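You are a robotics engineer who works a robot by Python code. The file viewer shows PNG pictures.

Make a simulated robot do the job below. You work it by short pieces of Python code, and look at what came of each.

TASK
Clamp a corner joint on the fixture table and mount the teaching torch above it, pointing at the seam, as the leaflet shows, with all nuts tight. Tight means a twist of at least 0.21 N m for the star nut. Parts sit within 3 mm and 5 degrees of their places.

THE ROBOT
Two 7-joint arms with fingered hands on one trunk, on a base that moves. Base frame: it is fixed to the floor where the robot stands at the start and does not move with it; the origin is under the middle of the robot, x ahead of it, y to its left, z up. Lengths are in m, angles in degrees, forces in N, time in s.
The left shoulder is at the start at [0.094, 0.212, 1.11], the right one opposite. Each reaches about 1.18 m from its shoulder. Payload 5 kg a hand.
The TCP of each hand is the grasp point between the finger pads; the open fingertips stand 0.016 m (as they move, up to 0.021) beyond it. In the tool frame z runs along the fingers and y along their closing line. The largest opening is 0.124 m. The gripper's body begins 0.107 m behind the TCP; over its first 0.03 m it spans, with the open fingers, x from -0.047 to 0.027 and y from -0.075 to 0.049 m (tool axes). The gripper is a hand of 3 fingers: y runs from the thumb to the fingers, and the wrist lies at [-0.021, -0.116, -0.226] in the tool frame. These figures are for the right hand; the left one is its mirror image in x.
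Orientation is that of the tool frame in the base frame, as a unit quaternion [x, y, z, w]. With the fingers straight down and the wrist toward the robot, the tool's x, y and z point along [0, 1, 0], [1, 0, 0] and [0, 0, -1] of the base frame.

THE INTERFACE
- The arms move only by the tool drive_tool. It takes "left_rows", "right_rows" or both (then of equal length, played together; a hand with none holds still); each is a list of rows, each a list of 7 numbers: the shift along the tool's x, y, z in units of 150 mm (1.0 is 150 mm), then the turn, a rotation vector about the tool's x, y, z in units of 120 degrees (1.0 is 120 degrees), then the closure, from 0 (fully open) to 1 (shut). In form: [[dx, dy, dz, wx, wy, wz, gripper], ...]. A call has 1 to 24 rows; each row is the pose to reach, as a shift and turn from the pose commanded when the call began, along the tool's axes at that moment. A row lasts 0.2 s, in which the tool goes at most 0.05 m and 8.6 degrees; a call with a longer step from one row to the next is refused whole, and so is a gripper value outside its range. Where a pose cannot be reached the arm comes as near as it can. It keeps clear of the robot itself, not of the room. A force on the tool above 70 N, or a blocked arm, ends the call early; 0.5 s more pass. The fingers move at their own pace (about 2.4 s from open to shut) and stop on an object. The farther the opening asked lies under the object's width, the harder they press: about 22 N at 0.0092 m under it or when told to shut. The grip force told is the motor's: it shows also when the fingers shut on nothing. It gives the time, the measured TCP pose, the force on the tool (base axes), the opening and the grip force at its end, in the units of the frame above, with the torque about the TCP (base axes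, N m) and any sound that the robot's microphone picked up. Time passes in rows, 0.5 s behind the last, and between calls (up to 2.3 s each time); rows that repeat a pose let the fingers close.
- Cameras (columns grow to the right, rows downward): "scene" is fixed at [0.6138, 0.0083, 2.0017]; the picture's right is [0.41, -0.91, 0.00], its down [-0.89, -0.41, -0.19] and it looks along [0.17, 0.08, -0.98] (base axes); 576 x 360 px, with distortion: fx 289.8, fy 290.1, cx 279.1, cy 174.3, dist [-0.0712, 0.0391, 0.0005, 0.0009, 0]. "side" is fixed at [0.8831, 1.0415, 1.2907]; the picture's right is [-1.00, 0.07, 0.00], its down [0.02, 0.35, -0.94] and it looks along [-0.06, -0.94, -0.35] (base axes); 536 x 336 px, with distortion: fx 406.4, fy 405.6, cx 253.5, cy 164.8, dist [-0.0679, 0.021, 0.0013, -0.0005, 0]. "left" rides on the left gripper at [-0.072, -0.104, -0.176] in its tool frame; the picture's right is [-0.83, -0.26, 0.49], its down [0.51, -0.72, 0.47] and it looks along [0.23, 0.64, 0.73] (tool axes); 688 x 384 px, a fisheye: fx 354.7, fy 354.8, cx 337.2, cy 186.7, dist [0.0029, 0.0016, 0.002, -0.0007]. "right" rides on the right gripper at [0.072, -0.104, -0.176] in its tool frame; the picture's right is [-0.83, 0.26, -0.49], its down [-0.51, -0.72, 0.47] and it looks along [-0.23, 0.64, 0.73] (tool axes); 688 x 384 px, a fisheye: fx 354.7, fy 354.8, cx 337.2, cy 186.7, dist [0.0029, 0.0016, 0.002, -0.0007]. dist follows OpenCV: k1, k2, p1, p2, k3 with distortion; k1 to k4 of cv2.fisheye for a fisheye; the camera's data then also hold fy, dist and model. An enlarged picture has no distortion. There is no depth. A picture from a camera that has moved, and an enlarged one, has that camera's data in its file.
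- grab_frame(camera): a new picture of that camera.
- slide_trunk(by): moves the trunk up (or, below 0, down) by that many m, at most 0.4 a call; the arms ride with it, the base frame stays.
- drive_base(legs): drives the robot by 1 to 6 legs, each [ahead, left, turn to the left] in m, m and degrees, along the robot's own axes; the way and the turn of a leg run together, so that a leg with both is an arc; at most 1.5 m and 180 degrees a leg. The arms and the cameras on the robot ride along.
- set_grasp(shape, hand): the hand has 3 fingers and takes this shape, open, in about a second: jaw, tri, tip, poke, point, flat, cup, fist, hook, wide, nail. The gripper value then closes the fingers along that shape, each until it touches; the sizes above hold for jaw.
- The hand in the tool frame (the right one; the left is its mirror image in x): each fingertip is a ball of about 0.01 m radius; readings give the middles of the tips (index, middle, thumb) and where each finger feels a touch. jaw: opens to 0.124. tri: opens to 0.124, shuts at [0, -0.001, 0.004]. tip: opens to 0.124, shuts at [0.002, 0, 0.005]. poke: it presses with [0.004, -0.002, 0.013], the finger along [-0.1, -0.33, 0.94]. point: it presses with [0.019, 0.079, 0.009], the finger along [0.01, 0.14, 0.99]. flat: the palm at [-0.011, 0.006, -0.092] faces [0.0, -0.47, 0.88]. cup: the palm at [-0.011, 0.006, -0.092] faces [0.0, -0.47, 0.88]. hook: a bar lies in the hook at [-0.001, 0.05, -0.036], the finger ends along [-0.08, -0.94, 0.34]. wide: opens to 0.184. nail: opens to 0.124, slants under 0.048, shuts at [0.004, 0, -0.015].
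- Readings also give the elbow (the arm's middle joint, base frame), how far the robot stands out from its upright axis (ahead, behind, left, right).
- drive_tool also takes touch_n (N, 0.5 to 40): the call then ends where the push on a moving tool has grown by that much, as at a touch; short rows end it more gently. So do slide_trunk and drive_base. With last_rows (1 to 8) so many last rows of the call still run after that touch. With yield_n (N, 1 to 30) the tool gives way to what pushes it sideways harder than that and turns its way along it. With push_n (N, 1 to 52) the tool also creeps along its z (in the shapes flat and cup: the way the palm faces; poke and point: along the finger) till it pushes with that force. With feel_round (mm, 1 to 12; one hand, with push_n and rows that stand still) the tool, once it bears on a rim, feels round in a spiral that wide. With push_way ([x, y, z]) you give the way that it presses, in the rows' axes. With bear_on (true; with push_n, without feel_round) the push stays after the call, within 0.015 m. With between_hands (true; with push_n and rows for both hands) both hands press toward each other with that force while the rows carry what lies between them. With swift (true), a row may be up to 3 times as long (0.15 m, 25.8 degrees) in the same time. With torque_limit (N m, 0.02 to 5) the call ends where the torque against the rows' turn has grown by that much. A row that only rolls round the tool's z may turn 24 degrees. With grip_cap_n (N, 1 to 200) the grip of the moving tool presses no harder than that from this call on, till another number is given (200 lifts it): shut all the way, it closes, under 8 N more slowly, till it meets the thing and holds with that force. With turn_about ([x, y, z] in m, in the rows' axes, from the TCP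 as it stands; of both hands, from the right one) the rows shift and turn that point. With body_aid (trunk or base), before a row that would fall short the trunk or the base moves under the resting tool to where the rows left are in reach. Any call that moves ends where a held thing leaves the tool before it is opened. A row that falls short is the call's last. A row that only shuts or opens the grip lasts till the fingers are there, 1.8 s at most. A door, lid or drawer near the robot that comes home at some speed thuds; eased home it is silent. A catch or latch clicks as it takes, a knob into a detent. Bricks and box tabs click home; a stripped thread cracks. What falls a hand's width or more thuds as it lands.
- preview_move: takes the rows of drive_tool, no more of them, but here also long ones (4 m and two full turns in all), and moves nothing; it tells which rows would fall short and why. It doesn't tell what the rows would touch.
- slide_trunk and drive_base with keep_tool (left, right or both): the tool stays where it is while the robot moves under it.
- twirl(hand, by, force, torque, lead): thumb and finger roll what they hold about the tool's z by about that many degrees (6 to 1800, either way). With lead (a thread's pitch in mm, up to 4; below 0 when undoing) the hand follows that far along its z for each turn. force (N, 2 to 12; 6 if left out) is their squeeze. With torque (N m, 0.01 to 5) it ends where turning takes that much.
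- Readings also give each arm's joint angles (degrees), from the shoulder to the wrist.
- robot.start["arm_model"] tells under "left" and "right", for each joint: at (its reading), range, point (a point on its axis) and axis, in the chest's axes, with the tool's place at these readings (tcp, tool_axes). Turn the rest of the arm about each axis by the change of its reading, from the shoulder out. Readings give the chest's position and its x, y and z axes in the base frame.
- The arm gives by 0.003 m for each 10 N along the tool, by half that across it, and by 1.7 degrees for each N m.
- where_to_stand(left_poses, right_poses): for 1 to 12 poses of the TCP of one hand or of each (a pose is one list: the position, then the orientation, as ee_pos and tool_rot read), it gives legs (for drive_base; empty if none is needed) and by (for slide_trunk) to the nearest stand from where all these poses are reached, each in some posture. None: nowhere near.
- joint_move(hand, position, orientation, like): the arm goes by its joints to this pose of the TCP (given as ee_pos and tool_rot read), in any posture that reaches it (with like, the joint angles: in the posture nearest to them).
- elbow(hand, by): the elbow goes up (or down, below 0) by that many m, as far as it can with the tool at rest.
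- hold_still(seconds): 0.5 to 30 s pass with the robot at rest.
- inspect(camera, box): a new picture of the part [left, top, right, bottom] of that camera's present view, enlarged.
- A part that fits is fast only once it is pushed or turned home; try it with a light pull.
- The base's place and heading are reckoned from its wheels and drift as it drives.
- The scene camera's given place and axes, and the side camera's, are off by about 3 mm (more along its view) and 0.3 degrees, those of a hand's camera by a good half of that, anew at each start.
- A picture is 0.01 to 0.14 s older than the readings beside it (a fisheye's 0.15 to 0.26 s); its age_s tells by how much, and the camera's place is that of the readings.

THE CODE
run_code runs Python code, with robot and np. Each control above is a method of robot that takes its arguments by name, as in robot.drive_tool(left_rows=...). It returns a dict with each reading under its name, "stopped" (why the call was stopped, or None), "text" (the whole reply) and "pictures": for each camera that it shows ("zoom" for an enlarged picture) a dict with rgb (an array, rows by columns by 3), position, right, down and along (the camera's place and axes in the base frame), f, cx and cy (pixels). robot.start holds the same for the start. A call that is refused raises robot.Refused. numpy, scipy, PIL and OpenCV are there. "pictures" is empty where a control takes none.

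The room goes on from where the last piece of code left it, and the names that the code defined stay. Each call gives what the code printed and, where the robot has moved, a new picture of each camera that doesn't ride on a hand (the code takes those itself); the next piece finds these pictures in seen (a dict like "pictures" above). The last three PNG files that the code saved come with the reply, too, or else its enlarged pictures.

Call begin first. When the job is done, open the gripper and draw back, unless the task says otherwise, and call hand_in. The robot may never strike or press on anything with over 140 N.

Request:
begin()

```text
The code runs in /workdir/runs/start0.
clock: 0.0
left_ee_pos: [0.6587, 0.294, 1.1049]
left_tool_rot: [0.707, 0.707, 0.0, 0.0]
left_wrist_force: [0.8, 0.2, 0.0]
left_ft_torque: [0.02, -0.03, -0.02]
left_grip_width: 0.1235
left_grasp_force: 0.0
left_shape: jaw
left_fingertips: [[-0.0092, 0.0709, 0.0036], [0.0159, 0.0711, 0.0043], [-0.0001, -0.0714, 0.0021]]
left_joint angles: [98.9, 50.4, -23.2, 122.1, 63.5, -115.2, 43.4]
left_elbow: [0.3899, 0.5708, 1.0]
right_ee_pos: [0.5992, -0.2724, 1.0813]
right_tool_rot: [0.707, 0.707, 0.0, -0.001]
right_wrist_force: [0.1, -0.2, -0.2]
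right_ft_torque: [-0.01, 0.03, 0.01]
right_grip_width: 0.1237
right_grasp_force: 0.0
right_shape: jaw
right_fingertips: [[0.0093, 0.071, 0.0045], [-0.0158, 0.0717, 0.0057], [-0.0005, -0.0718, 0.002]]
right_joint angles: [96.3, 54.0, -22.9, 131.6, 68.1, -115.2, 51.5]
right_elbow: [0.3687, -0.5906, 1.0006]
trunk travel left (down, up): [-0.3, 0.263]
robot x, y, heading: [-0.0027, 0.0011, -0.1]
stands out: [0.753, 0.294, 0.668, 0.687]
chest position: [0.0778, -0.0009, 1.1217]
chest axes: [[0.8194, 0.0, -0.5732], [0.0, 1.0, 0.0], [0.5732, 0.0, 0.8194]]
at 0 s; pictures: scene, side
```

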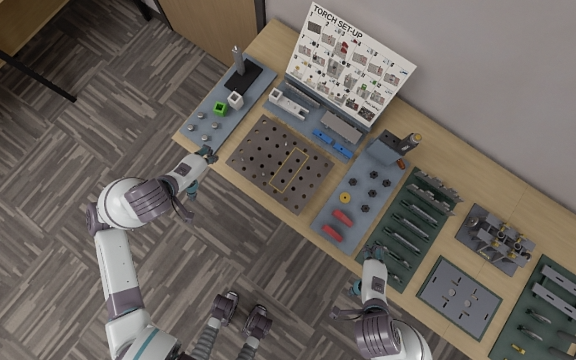

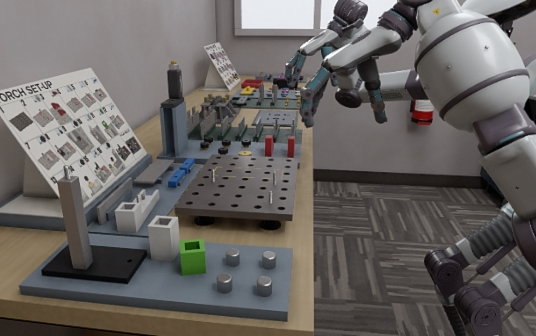

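```python
import cv2
from PIL import Image
def save(p,name):
    Image.fromarray(np.asarray(p['rgb']).astype(np.uint8)).save(name)
r=robot.inspect(camera='scene',box=[280,0,420,135]); save(r['pictures']['zoom'],'a.png')
print(r['text'], r['pictures']['zoom']['rgb'].shape)
r=robot.inspect(camera='scene',box=[170,30,330,190]); save(r['pictures']['zoom'],'b.png')
r=robot.inspect(camera='scene',box=[270,100,430,260]); save(r['pictures']['zoom'],'c.png')
print(robot.start.keys())
```

```text
2.56 times; it has an f, cx and cy of its own (358, 576, 3)
dict_keys(['stopped', 'text', 'clock', 'left_ee_pos', 'left_tool_rot', 'left_wrist_force', 'left_ft_torque', 'left_grip_width', 'left_grasp_force', 'left_shape', 'left_fingertips', 'left_joint angles', 'left_elbow', 'right_ee_pos', 'right_tool_rot', 'right_wrist_force', 'right_ft_torque', 'right_grip_width', 'right_grasp_force', 'right_shape', 'right_fingertips', 'right_joint angles', 'right_elbow', 'trunk travel left (down, up)', 'robot x, y, heading', 'stands out', 'chest position', 'chest axes', 'pictures', 'arm_model'])
at 0 s; pictures: a.png, b.png, c.png
```

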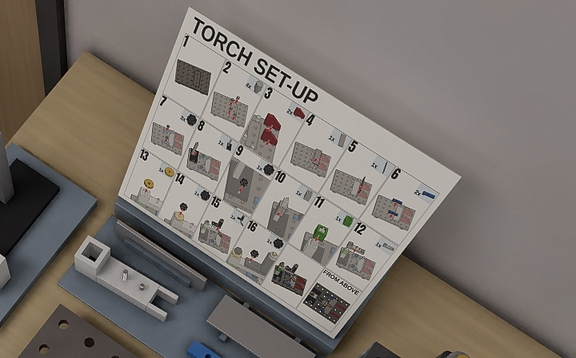

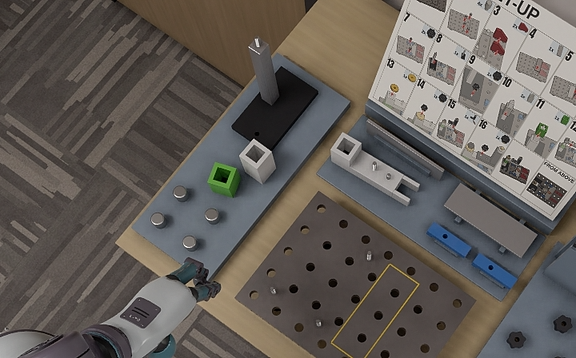

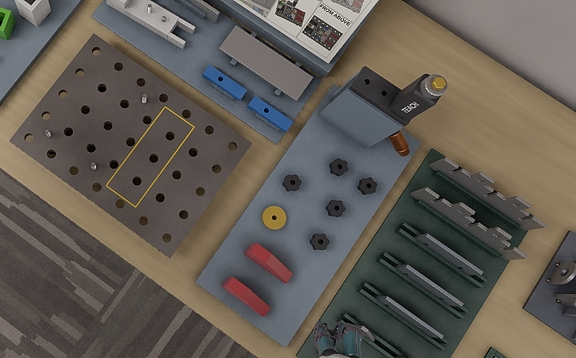

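```python
r=robot.grab_frame(camera='left'); print(r['text']); save(r['pictures']['left'],'a.png'); print({k:v for k,v in r['pictures']['left'].items() if k!='rgb'})
r=robot.grab_frame(camera='right'); save(r['pictures']['right'],'b.png')
r=robot.inspect(camera='side',box=[0,60,160,230]); save(r['pictures']['zoom'],'c.png');print({k:v for k,v in r['pictures']['zoom'].items() if k!='rgb'})
print(robot.start['arm_model'])
print({k:v for k,v in robot.start['pictures']['scene'].items() if k!='rgb'})
```

```text
taken
{'position': array([0.5544, 0.2224, 1.2809]), 'right': array([-0.2613, -0.8313, -0.4905]), 'down': array([-0.7208,  0.506 , -0.4735]), 'along': array([ 0.6419,  0.23  , -0.7315]), 'f': 354.7, 'cx': 337.2, 'cy': 186.7, 'fy': 354.8, 'dist': array([ 0.0029,  0.0016,  0.002 , -0.0007]), 'model': 'fisheye', 'age_s': 0.224}
{'position': array([0.8831, 1.0415, 1.2907]), 'right': array([-0.9977,  0.0673,  0.    ]), 'down': array([ 0.0233,  0.346 , -0.938 ]), 'along': array([-0.0631, -0.9358, -0.3468]), 'f': 770.7, 'cx': 562.1, 'cy': 205.2, 'age_s': 0.043}
{'left': {'at': [98.91, 50.39, -23.22, 122.1, 63.47, -115.17, 43.44], 'range': [[-66.0, 170.0], [-23.0, 147.0], [-147.0, 147.0], [2.0, 144.0], [-164.0, 164.0], [-115.0, 115.0], [-172.0, 172.0]], 'point': [[0.02, 0.1279, 0.0], [0.02, 0.2117, 0.0], [0.1104, 0.3223, 0.0142], [0.327, 0.5713, 0.0815], [0.3207, 0.502, 0.2096], [0.2604, 0.3151, 0.4368], [0.3127, 0.3151, 0.4198]], 'axis': [[0.0, -1.0, 0.0], [-0.1548, 0.0, 0.9879], [-0.6298, -0.7705, -0.0987], [0.7606, -0.5859, -0.2799], [0.201, 0.6223, -0.7565], [-0.2127, -0.7261, -0.6538], [-0.9509, 0.0, 0.3094]], 'slides': [False, False, False, False, False, False, False], 'tcp': [0.4845, 0.2938, 0.3184], 'tool_axes': [[0.0, 1.0, 0.0], [0.8194, 0.0, 0.5732], [0.5732, 0.0, -0.8194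]]}, 'right': {'at': [96.33, 54.02, -22.9, 131.59, 68.05, -115.17, 51.49], 'range': [[-66.0, 170.0], [-23.0, 147.0], [-147.0, 147.0], [2.0, 144.0], [-164.0, 164.0], [-115.0, 115.0], [-172.0, 172.0]], 'point': [[0.02, -0.128, 0.0], [0.02, -0.2117, 0.0], [0.1038, -0.3279, 0.0093], [0.3069, -0.5907, 0.0651], [0.2952, -0.5069, 0.1839], [0.2263, -0.2943, 0.3844], [0.2786, -0.2943, 0.3674]], 'axis': [[0.0, -1.0, 0.0], [0.1103, 0.0, -0.9939], [0.5839, -0.8092, 0.0648], [-0.7838, -0.5412, 0.3045], [-0.2295, 0.7081, 0.6678], [0.2422, -0.623, 0.7438], [0.9508, -0.0002, -0.3098]], 'slides': [False, False, False, False, False, False, False], 'tcp': [0.4504, -0.2729, 0.2659], 'tool_axes': [[0.0003, 1.0, 0.0003], [0.8196, -0.0005, 0.5729], [0.5729, 0.0001, -0.8196]]}}
{'position': array([0.6138, 0.0083, 2.0017]), 'right': array([ 0.4149, -0.9099,  0.    ]), 'down': array([-0.8939, -0.4077, -0.1863]), 'along': array([ 0.1695,  0.0773, -0.9825]), 'f': 289.8, 'cx': 279.1, 'cy': 174.3, 'fy': 290.1, 'dist': array([-0.0712,  0.0391,  0.0005,  0.0009,  0.    ]), 'model': 'radial', 'age_s': 0.067}
at 0 s; pictures: a.png, b.png, c.png
```

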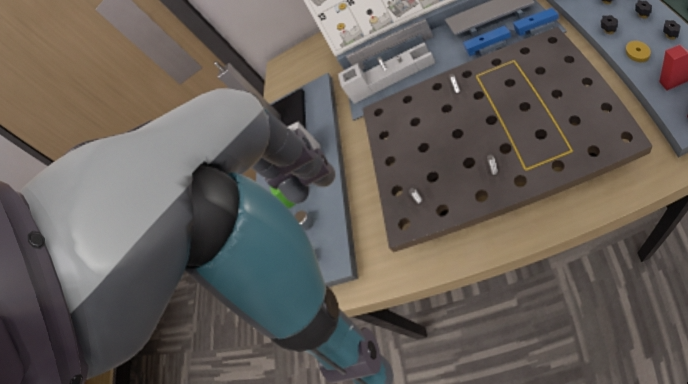

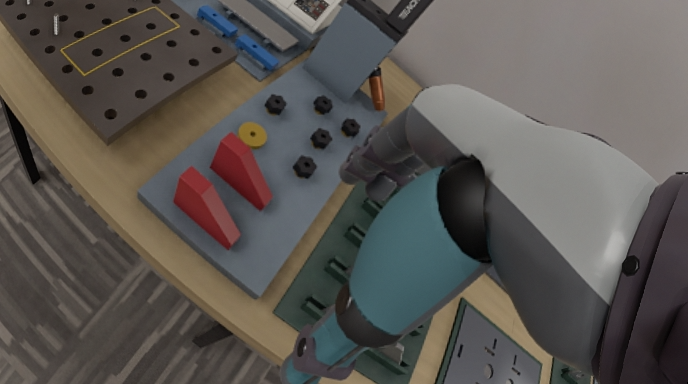

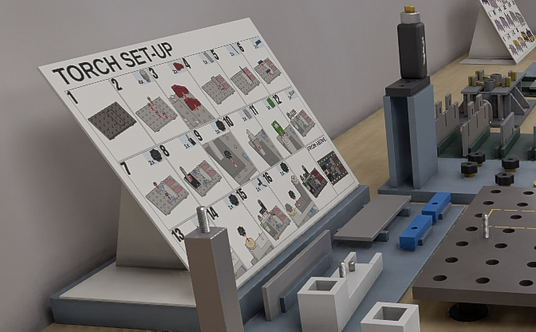

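```python
lib = r'''
import numpy as np, cv2, pickle, time
from PIL import Image, ImageDraw
from scipy.spatial.transform import Rotation as Rot
np.set_printoptions(precision=4,suppress=True,linewidth=160)
def save(p,name,s=1):
    a=p['rgb'] if isinstance(p,dict) else p
    a=np.asarray(a).astype(np.uint8)
    if s!=1: a=cv2.resize(a,None,fx=s,fy=s,interpolation=cv2.INTER_CUBIC)
    Image.fromarray(a).save(name)
def camR(p):
    R=np.array([p['right'],p['down'],p['along']],float).T
    u,_,vt=np.linalg.svd(R); return u@vt
def camK(p): return np.array([[p['f'],0,p['cx']],[0,p.get('fy',p['f']),p['cy']],[0,0,1.]])
def proj(p,X):
    X=np.atleast_2d(np.asarray(X,float)); c=(X-np.asarray(p['position']))@camR(p)
    K=camK(p); m=p.get('model')
    if m=='fisheye':
        r=np.hypot(c[:,0],c[:,1]); th=np.arctan2(r,c[:,2]); k=p['dist']
        td=th*(1+k[0]*th**2+k[1]*th**4+k[2]*th**6+k[3]*th**8)
        s=td/np.maximum(r,1e-12)
        return np.c_[K[0,0]*c[:,0]*s+K[0,2],K[1,1]*c[:,1]*s+K[1,2]]
    x=c[:,0]/c[:,2]; y=c[:,1]/c[:,2]
    if m=='radial':
        k1,k2,p1,p2,k3=p['dist']; r2=x*x+y*y; g=1+k1*r2+k2*r2*r2+k3*r2**3
        x,y=x*g+2*p1*x*y+p2*(r2+2*x*x),y*g+p1*(r2+2*y*y)+2*p2*x*y
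    return np.c_[K[0,0]*x+K[0,2],K[1,1]*y+K[1,2]]
def ray(p,uv):
    uv=np.atleast_2d(np.asarray(uv,float)); K=camK(p); m=p.get('model')
    x=(uv[:,0]-K[0,2])/K[0,0]; y=(uv[:,1]-K[1,2])/K[1,1]
    if m=='fisheye':
        td=np.hypot(x,y); th=td.copy(); k=p['dist']
        for _ in range(20): th=td/(1+k[0]*th**2+k[1]*th**4+k[2]*th**6+k[3]*th**8)
        s=np.sin(th)/np.maximum(td,1e-12); d=np.c_[x*s,y*s,np.cos(th)]
    else:
        if m=='radial':
            n=cv2.undistortPoints(uv.reshape(-1,1,2),K,np.array(p['dist'],float)).reshape(-1,2); x,y=n[:,0],n[:,1]
        d=np.c_[x,y,np.ones_like(x)]
    d=d@camR(p).T
    return d/np.linalg.norm(d,axis=1,keepdims=True)
def onz(p,uv,z):
    d=ray(p,uv); o=np.asarray(p['position']); t=(z-o[2])/d[:,2]
    out=o+d*t[:,None]
    return out[0] if np.ndim(uv)==1 else out
def tri(*obs):
    A=np.zeros((3,3)); b=np.zeros(3); L=[]
    for p,uv in obs:
        d=ray(p,uv)[0]; o=np.asarray(p['position']); M=np.eye(3)-np.outer(d,d); A+=M; b+=M@o; L.append((M,o))
    X=np.linalg.solve(A,b)
    return X,[round(float(np.linalg.norm(M@(X-o)))*1000,1) for M,o in L]
def virt(p,target,f=1000,w=800,h=600,up=(0,0,1)):
    """pinhole re-rendering of picture p looking at target"""
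    o=np.asarray(p['position']); a=np.asarray(target,float)-o; a/=np.linalg.norm(a)
    r=np.cross(a,up); r/=np.linalg.norm(r); d=np.cross(a,r)
    u,v=np.meshgrid(np.arange(w),np.arange(h))
    X=o+a+((u.ravel()-w/2)/f)[:,None]*r+((v.ravel()-h/2)/f)[:,None]*d
    m=proj(p,X).reshape(h,w,2).astype(np.float32)
    return dict(rgb=cv2.remap(np.asarray(p['rgb']).astype(np.uint8),m[...,0],m[...,1],cv2.INTER_CUBIC),position=o,right=r,down=d,along=a,f=f,cx=w/2,cy=h/2)
'''
open('lib1.py','w').write(lib); exec(lib)
S0=robot.start['pictures']['scene']; D0=robot.start['pictures']['side']
def zoom(cam,box):
    return robot.inspect(camera=cam,box=[int(b) for b in box])['pictures']['zoom']
z1=zoom('side',[150,130,330,243]); save(z1,'a.png',2)
z2=zoom('scene',[215,105,345,220]); save(z2,'b.png',2)
z3=zoom('side',[10,160,310,330]); save(z3,'c.png',2)
```

```text
at 0 s; pictures: a.png, b.png, c.png
```

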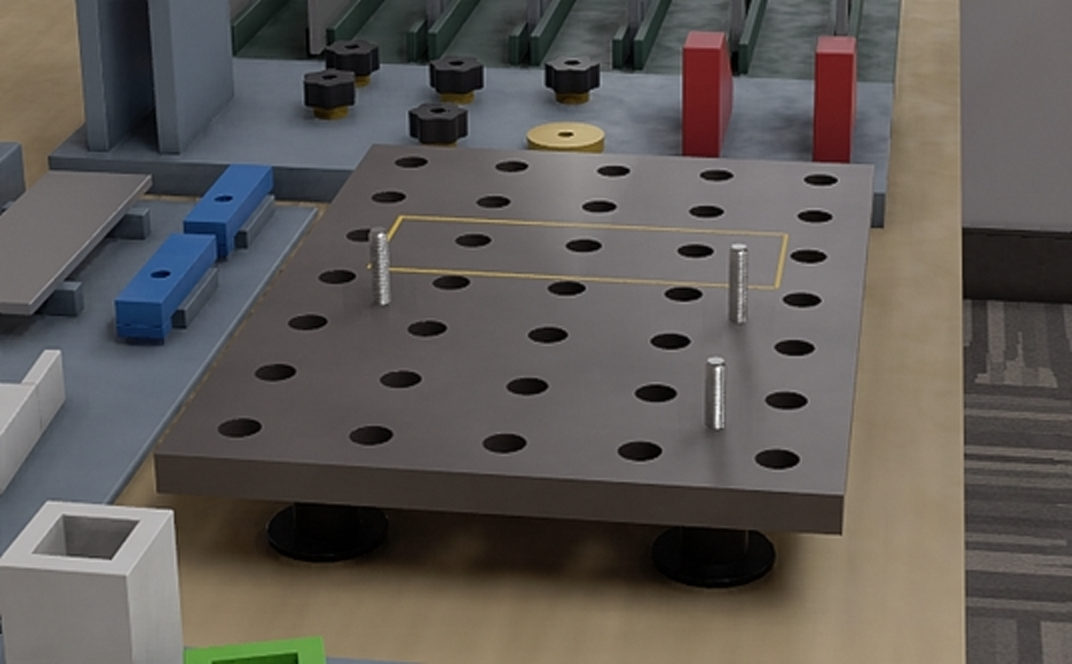

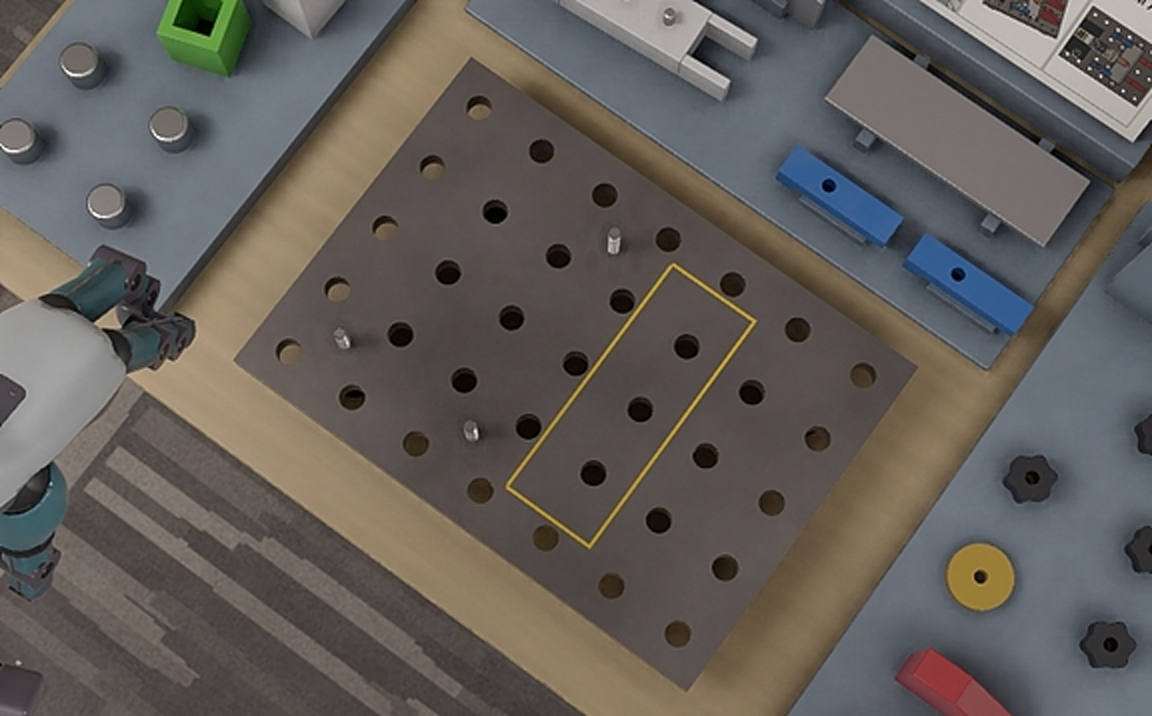

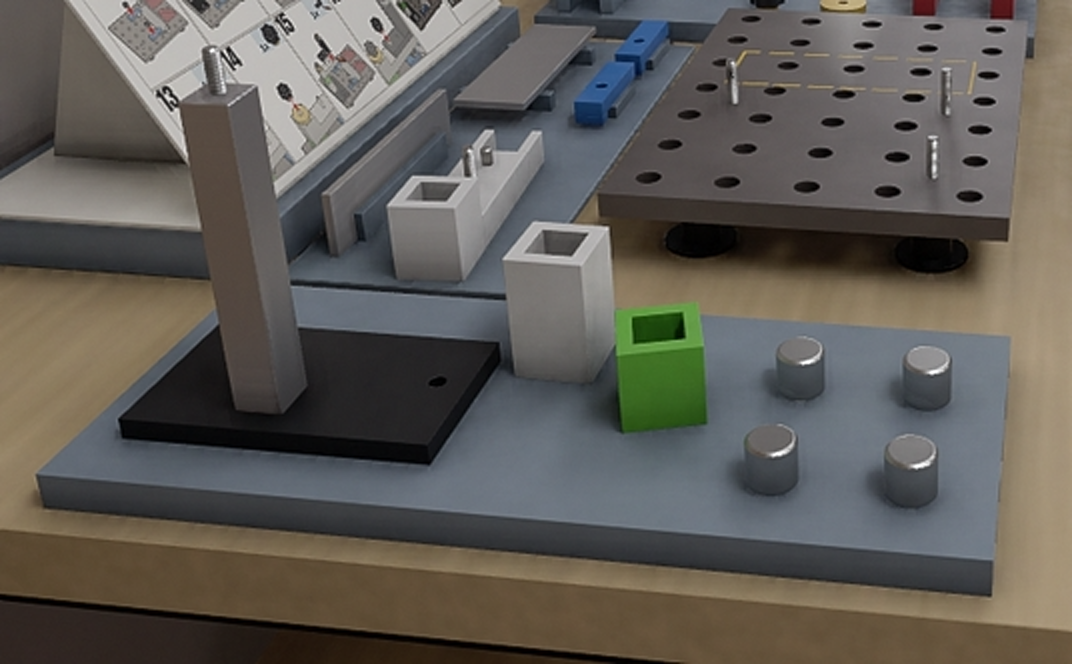

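```python
H=lambda *a: np.array(a,float)/2
for n,a,b in [('far-left',(156,454),(472,58)),('near-left',(843,496),(235,359)),('near-right',(873,166),(688,690)),('far-right',(372,145),(917,367)),('studFar',(379,230),(615,232)),('studNear',(738,246),(470,426)),('studL',(715,361),(340,332))]:
    print(n,tri((z1,H(*a)),(z2,H(*b))))
zl=zoom('scene',[280,0,420,135]); zs=zoom('side',[0,60,160,230])
for n,a,b in [('TL',(190,7),(37,67)),('TR',(461,176),(250,17)),('BR',(335,337),(361,185))]:
    print(n,tri((zl,a),(zs,b)))
z4=zoom('scene',[300,10,360,70]); save(z4,'a.png',2)
z4=zoom('scene',[340,50,420,110]); save(z4,'b.png',2)
z4=zoom('scene',[285,50,385,125]); save(z4,'c.png',2)
```

```text
far-left (array([0.9989, 0.2545, 0.9067]), [1.3, 1.3])
near-left (array([0.7557, 0.3052, 0.9072]), [2.4, 2.4])
near-right (array([ 0.6863, -0.0354,  0.9087]), [1.6, 1.6])
far-right (array([ 0.9295, -0.0851,  0.9081]), [0.5, 0.5])
studFar (array([0.9207, 0.119 , 0.9404]), [1.6, 1.6])
studNear (array([0.774 , 0.1487, 0.9408]), [1.3, 1.3])
studL (array([0.7945, 0.2468, 0.9341]), [1.9, 1.9])
TL (array([1.3638, 0.2213, 1.1499]), [0.8, 0.8])
TR (array([ 1.2763, -0.186 ,  1.153 ]), [0.4, 0.4])
BR (array([ 1.1316, -0.1579,  0.8907]), [3.8, 3.8])
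at 0 s; pictures: a.png, b.png, c.png
```

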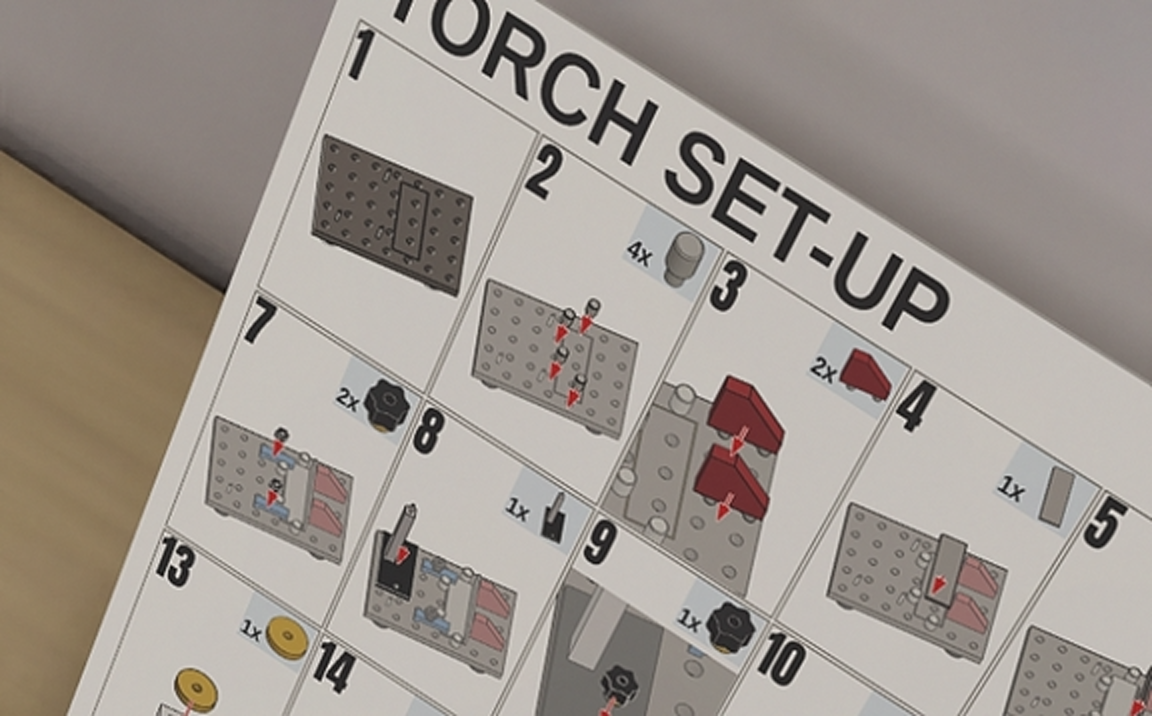

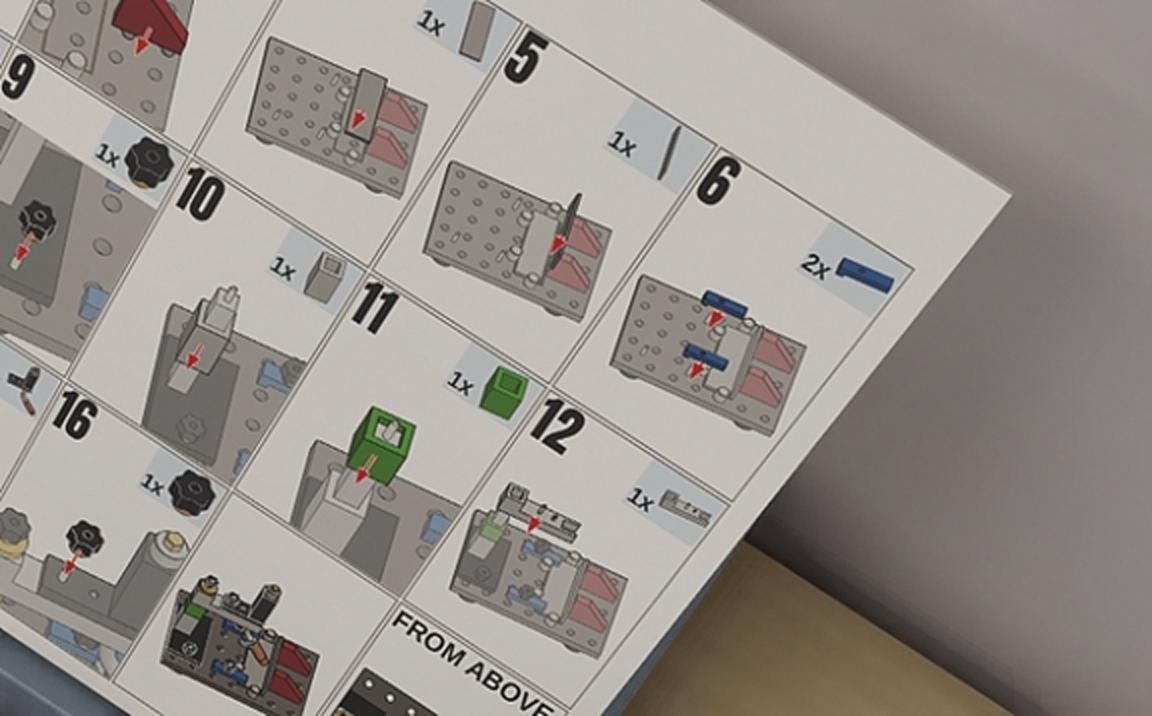

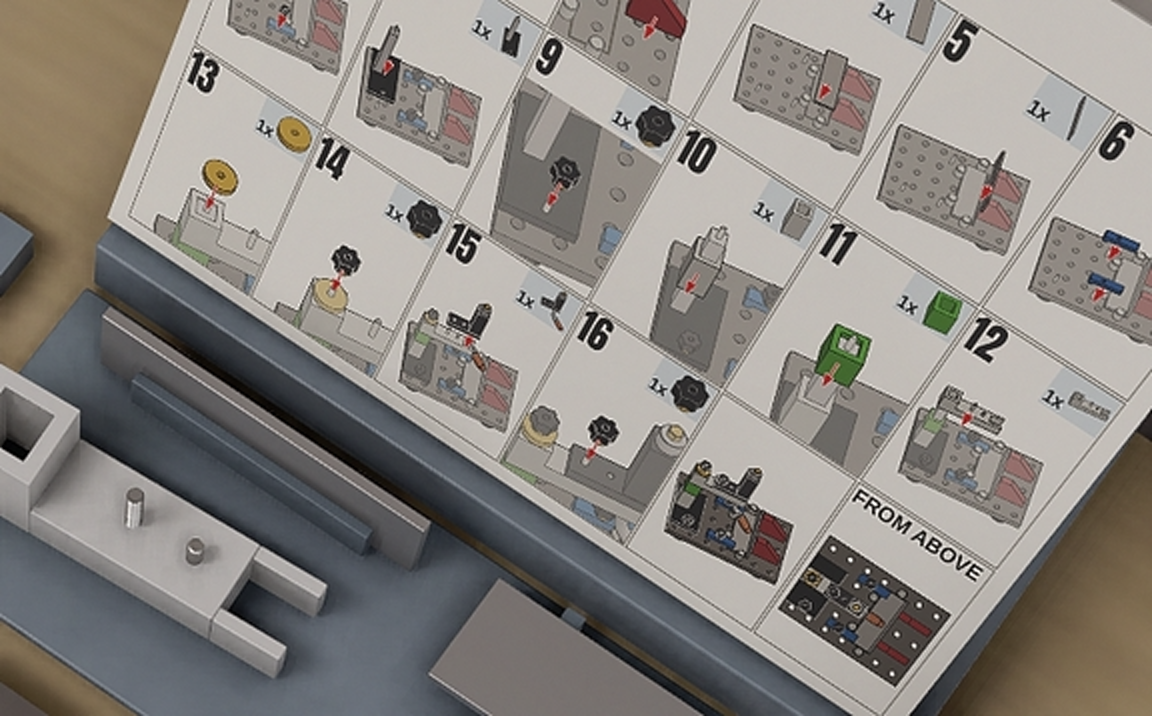

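```python
lib2 = r'''
R0=np.array([[0,1,0],[1,0,0],[0,0,-1.]]).T
def Rz(a): return Rot.from_euler('z',a,degrees=True).as_matrix()
def Ry(a): return Rot.from_euler('y',a,degrees=True).as_matrix()
def Rx(a): return Rot.from_euler('x',a,degrees=True).as_matrix()
if 'ST' not in globals():
    ST=dict(robot.start); GR={'left':0.,'right':0.}
def upd(r):
    for k,v in r.items():
        if k not in('pictures',): ST[k]=v
    return r
def pose(h): return np.array(ST[h+'_ee_pos'],float),Rot.from_quat(ST[h+'_tool_rot']).as_matrix()
def quat(R): return Rot.from_matrix(R).as_quat().tolist()
def mkrow(p0,Ra,p,R,g):
    return [float(x) for x in list(Ra.T@(np.asarray(p)-p0)/0.15)+list(np.degrees(Rot.from_matrix(Ra.T@R).as_rotvec())/120)+[g]]
def interp(p0,Ra,p1,Rb,step,astep,nmin=1):
    rv=Rot.from_matrix(Ra.T@Rb).as_rotvec()
    n=max(nmin,int(np.ceil(np.linalg.norm(p1-p0)/step)),int(np.ceil(np.degrees(np.linalg.norm(rv))/astep)))
    return [(p0+(p1-p0)*i/n,Ra@Rot.from_rotvec(rv*i/n).as_matrix()) for i in range(1,n+1)]
def prev(h,p,R):
    p0,Ra=pose(h)
    return robot.preview_move(**{h+'_rows':[mkrow(p0,Ra,p,R,GR[h])]})['text']
def drive(h,rows,**kw):
    r=upd(robot.drive_tool(**{h+'_rows':rows},**kw)); GR[h]=rows[-1][6]; return r
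def move(h,p=None,R=None,g=None,step=0.035,astep=7,hold=0,**kw):
    p0,Ra=pose(h)
    p=p0 if p is None else np.asarray(p,float); R=Ra if R is None else R; g=GR[h] if g is None else g
    for it in range(8):
        p0,Ra=pose(h); w=interp(p0,Ra,p,R,step,astep); w=w+[w[-1]]*hold
        r=drive(h,[mkrow(p0,Ra,a,b,g) for a,b in w[:24]],**kw)
        if r['stopped']: print('STOP',r['stopped']); break
        if len(w)<=24: break
    return r
def err(h,p,R):
    p0,Ra=pose(h); return (np.asarray(p)-p0)*1000,np.degrees(Rot.from_matrix(R@Ra.T).as_rotvec())
def st(h):
    p,R=pose(h); e=Rot.from_matrix(R@R0.T).as_euler('ZYX',degrees=True)
    print(h,'t',ST['clock'],'p',p,'ypr',np.round(e,2),'F',ST[h+'_wrist_force'],'T',ST[h+'_ft_torque'],'w',ST[h+'_grip_width'],'gf',ST[h+'_grasp_force'],'q',ST[h+'_joint angles'])
def zoom(cam,box):
    return robot.inspect(camera=cam,box=[int(round(b)) for b in box])['pictures']['zoom']
def grab(cam): return robot.grab_frame(camera=cam)['pictures'][cam]
'''
open('lib2.py','w').write(lib2); exec(lib2)
print(robot.grab_frame(camera='left').keys())
Rl=Rz(-15)@Ry(-20)@R0
pc=np.array([0.85,0.12,1.28]); pt=pc-Rl@np.array([-0.072,-0.104,-0.176]); print(pt)
print(prev('left',pt,Rl))
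RF=Rz(-11.7)@R0
for h,P in [('left',[[0.8,0.5,0.9],[1.08,0.43,1.05],[0.95,0.22,1.15],[1.05,0.15,0.9],[0.75,0.05,0.92]]),('right',[[0.65,-0.15,0.9],[1.0,-0.28,1.1],[1.05,-0.05,0.89],[0.9,0.1,1.15],[0.77,0.15,0.95]])]:
    print(robot.where_to_stand(**{h+'_poses':[list(p)+quat(RF) for p in P]})['text'])
```

```text
dict_keys(['stopped', 'text', 'taken', 'pictures'])
[1.0212 0.1487 1.1502]
every row is in reach
left fingertips at the last pose, as now bent (base frame): [[1.083, 0.122, 1.171], [1.09, 0.146, 1.17], [0.955, 0.166, 1.124]]
legs: [[0.225, 0.075, 0.0]]
by: 0.0
legs: [[0.075, 0.0, 0.0]]
by: 0.0
at 0 s; pictures: scene, side
```

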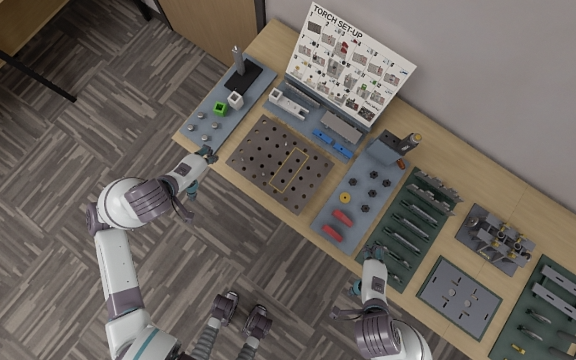

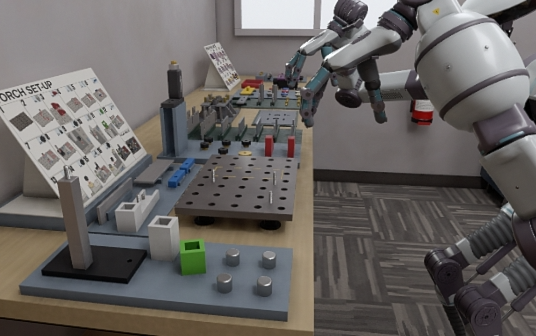

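```python
r=move('left',pt,Rl); print(r['text']); print(r['pictures'].keys()); st('left')
L=grab('left'); save(L,'a.png',2)
```

```text
clock: 3.0
left_ee_pos: [1.0186, 0.1482, 1.1511]
left_tool_rot: [0.783, 0.599, 0.102, 0.137]
left_wrist_force: [-0.5, -0.9, 0.3]
left_ft_torque: [0.02, 0.08, 0.0]
left_grip_width: 0.1235
left_grasp_force: 0.0
left_shape: jaw
left_fingertips: [[-0.0092, 0.0709, 0.0036], [0.0161, 0.0715, 0.0054], [-0.0001, -0.0714, 0.0021]]
left_joint angles: [115.6, 25.6, -42.3, 73.1, 47.6, -73.4, 16.5]
left_elbow: [0.5346, 0.3967, 1.068]
right_ee_pos: [0.5992, -0.2724, 1.0814]
right_tool_rot: [0.707, 0.707, 0.0, -0.001]
right_wrist_force: [1.0, 0.0, -0.2]
right_ft_torque: [0.0, -0.01, -0.01]
right_grip_width: 0.1236
right_grasp_force: 0.0
right_shape: jaw
right_fingertips: [[0.0093, 0.071, 0.0045], [-0.0158, 0.0717, 0.0057], [-0.0005, -0.0718, 0.002]]
right_joint angles: [96.1, 54.1, -22.9, 131.6, 67.9, -115.0, 51.5]
right_elbow: [0.3663, -0.5895, 1.0005]
left joints allow a turn about the tool's z of: [80.0, -120.0]
trunk travel left (down, up): [-0.3, 0.263]
robot x, y, heading: [-0.0027, 0.001, -0.1]
stands out: [1.108, 0.294, 0.493, 0.687]
chest position: [0.0785, -0.0002, 1.1229]
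chest axes: [[0.8203, 0.0, -0.572], [-0.0001, 1.0, -0.0001], [0.572, 0.0001, 0.8203]]
dict_keys([])
left t 3.0 p [1.0186 0.1482 1.1511] ypr [-15.12 -19.66  -0.27] F [-0.5, -0.9, 0.3] T [0.02, 0.08, 0.0] w 0.1235 gf 0.0 q [115.6, 25.6, -42.3, 73.1, 47.6, -73.4, 16.5]
at 3 s; pictures: scene, side, a.png
```

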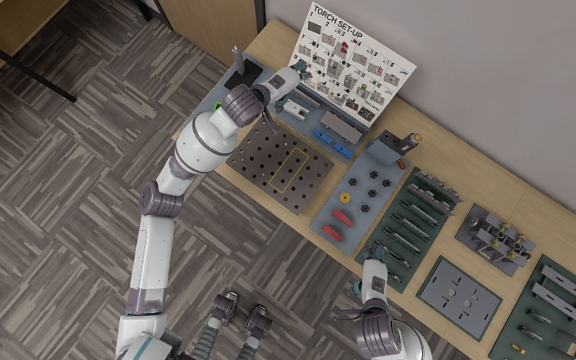

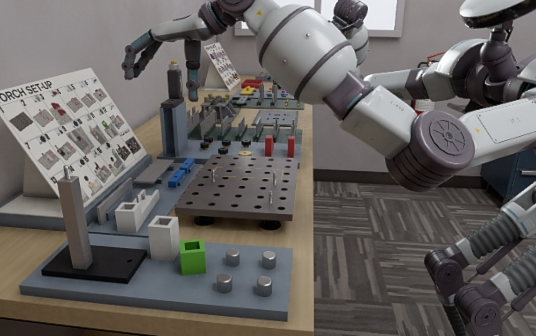

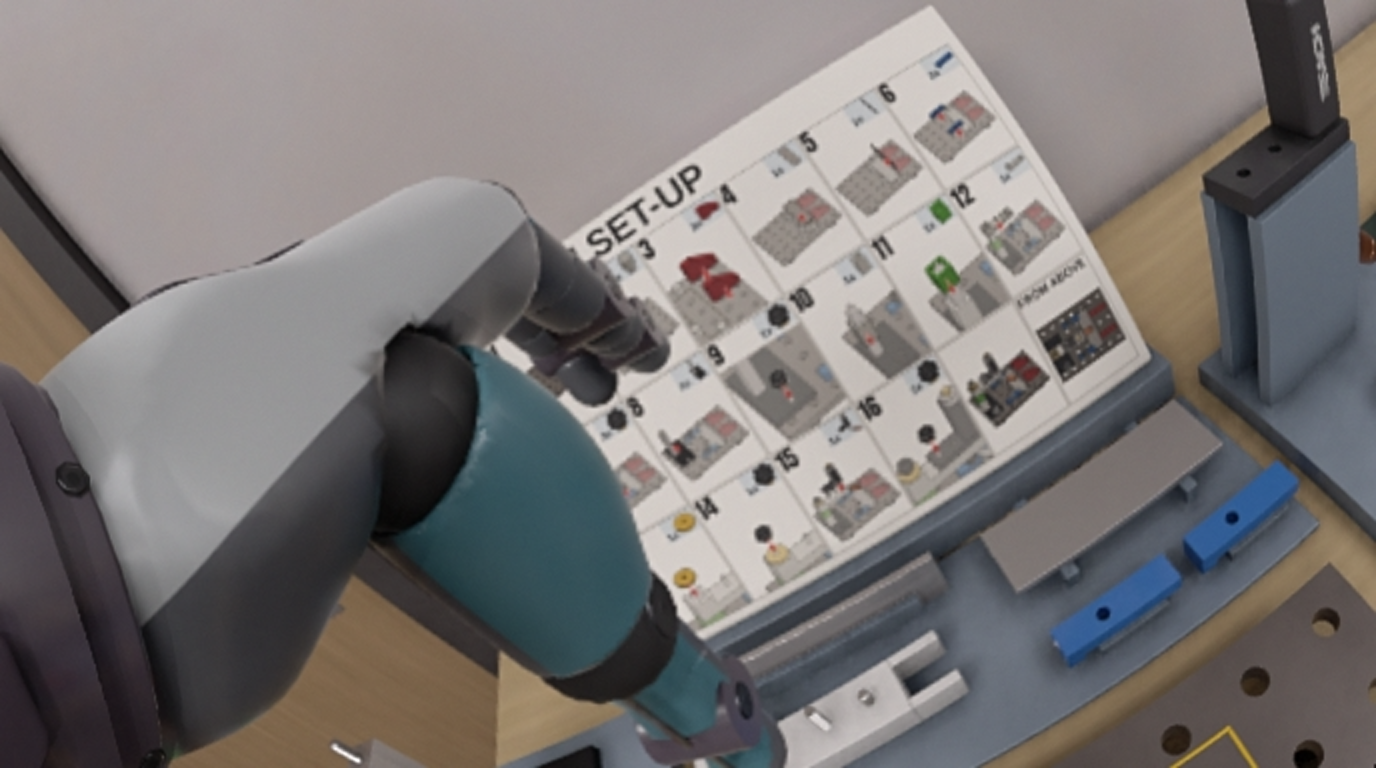

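```python
r=move('left',pt+np.array([0.0,0.12,0.01]),Rl); st('left')
L=grab('left'); save(L,'a.png',2)
TL=np.array([1.3638,0.2213,1.1499]);TR=np.array([1.2763,-0.186,1.153]);BR=np.array([1.1316,-0.1579,0.8907])
def leaf(a,b): return TL+np.multiply.outer(a,(TR-TL))+np.multiply.outer(b,(BR-TR))
def zoomat(cam,base,pts,margin=3,minw=0):
    uv=proj(base,pts); lo=uv.min(0)-margin; hi=uv.max(0)+margin
    Hh,W=base['rgb'].shape[:2]
    return zoom(cam,[max(0,lo[0]),max(0,lo[1]),min(W,hi[0]),min(Hh,hi[1])])
def panel(cam,base,a0,a1,b0,b1,w=640):
    z=zoomat(cam,base,leaf(np.array([a0,a1,a1,a0]),np.array([b0,b0,b1,b1])))
    h=int(w*(b1-b0)*0.3/((a1-a0)*0.417))
    A,B=np.meshgrid(np.linspace(a0,a1,w),np.linspace(b0,b1,h))
    m=proj(z,leaf(A.ravel(),B.ravel())).reshape(h,w,2).astype(np.float32)
    return cv2.remap(np.asarray(z['rgb']).astype(np.uint8),m[...,0],m[...,1],cv2.INTER_CUBIC)
save(panel('left',L,0,1,0,1,1400),'b.png')
```

```text
left t 4.2 p [1.023  0.2677 1.1586] ypr [-14.85 -20.59   0.3 ] F [-0.8, -0.2, 1.0] T [-0.02, 0.01, 0.0] w 0.1235 gf 0.0 q [115.7, 32.7, -39.1, 70.4, 53.6, -71.6, 7.4]
at 4 s; pictures: scene, side, a.png, b.png
```

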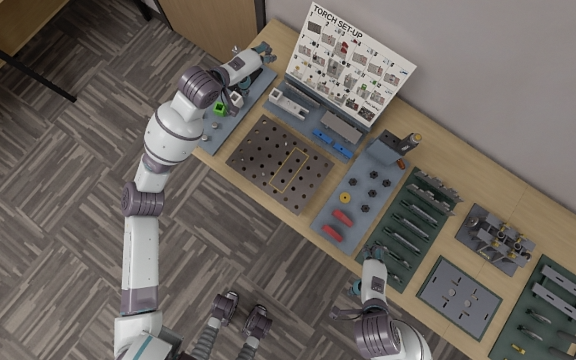

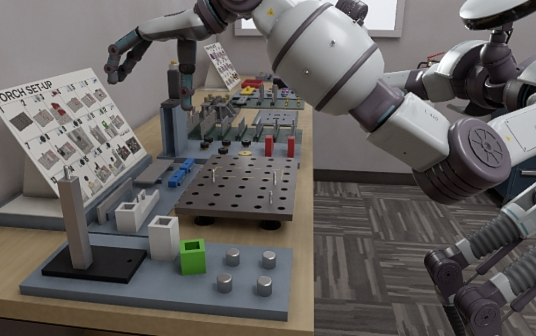

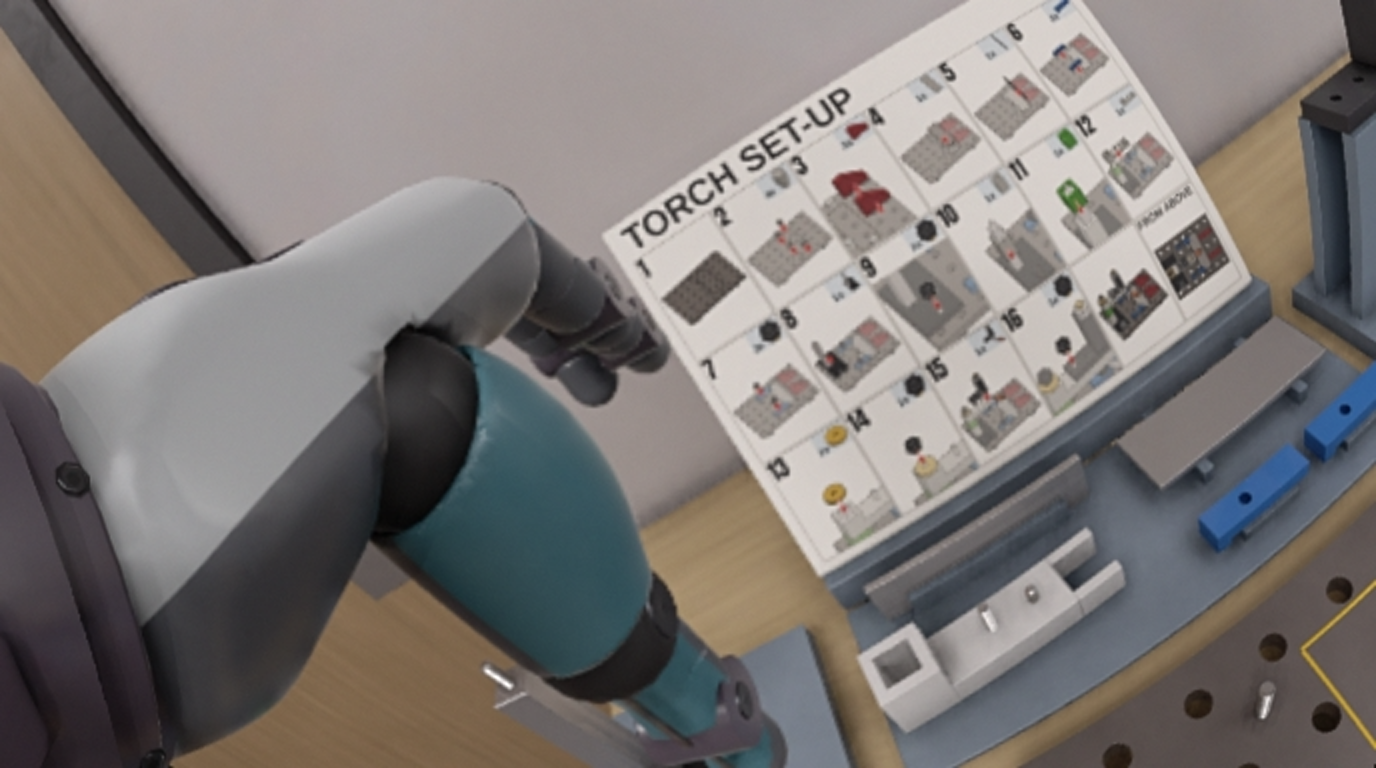

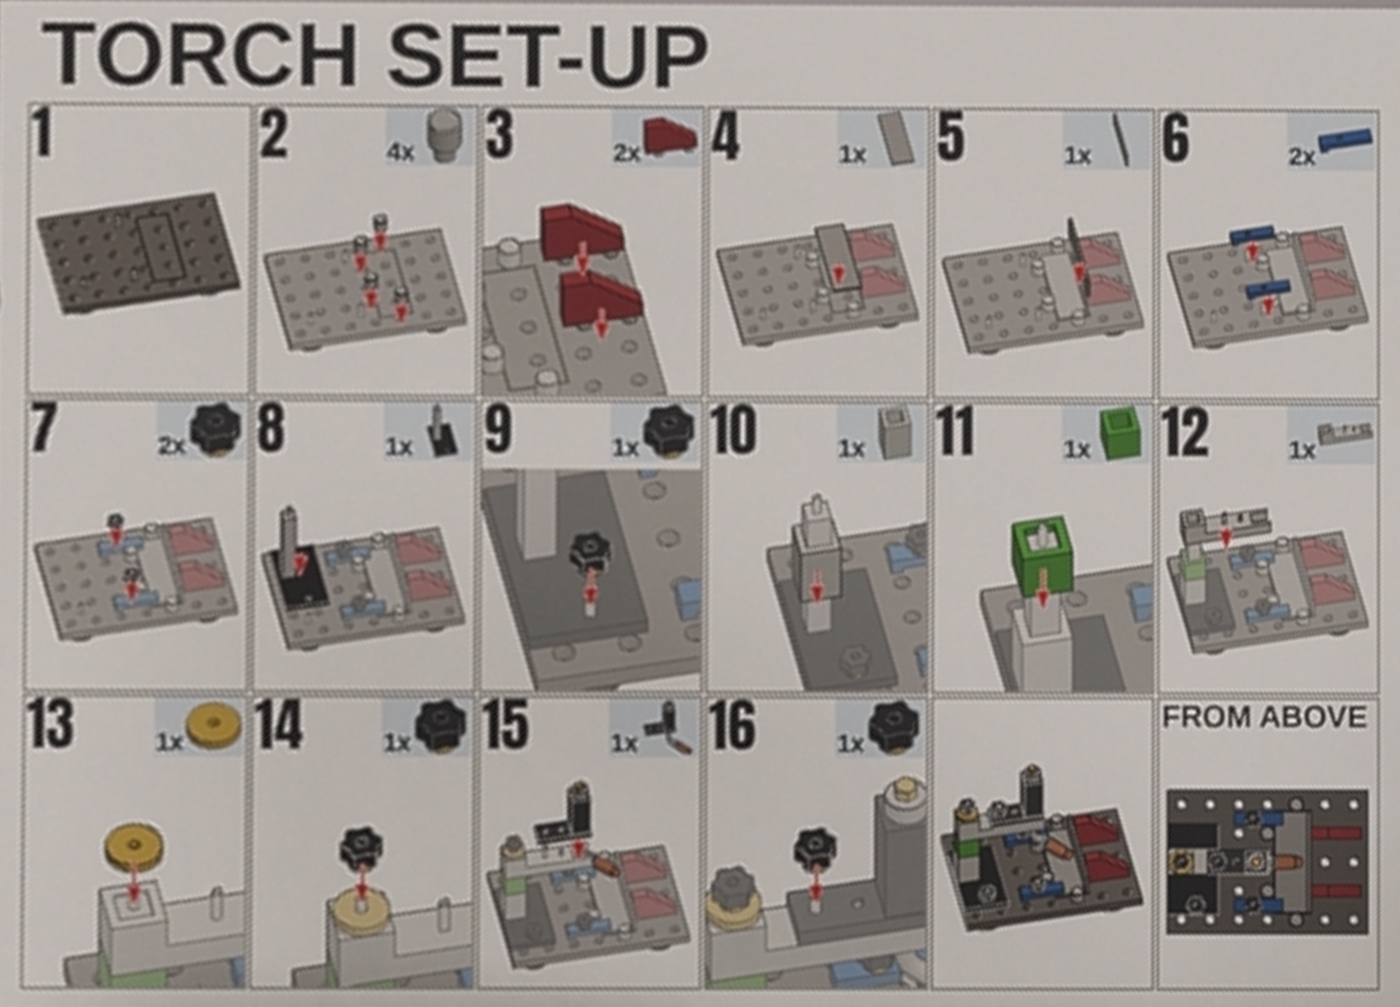

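```python
def pn(i,w=700):
    c=(i-1)%6; rr=(i-1)//6
    return panel('left',L,(25+c*226)/1400,(28+(c+1)*226)/1400,(103+rr*295)/1007,(106+(rr+1)*295)/1007,w)
def hcat(l):
    h=min(x.shape[0] for x in l); return np.hstack([x[:h] for x in l])
save(hcat([pn(2),pn(3)]),'a.png'); save(hcat([pn(17),pn(18)]),'b.png'); save(hcat([pn(5),pn(6)]),'c.png')
```

```text
at 4 s; pictures: a.png, b.png, c.png
```

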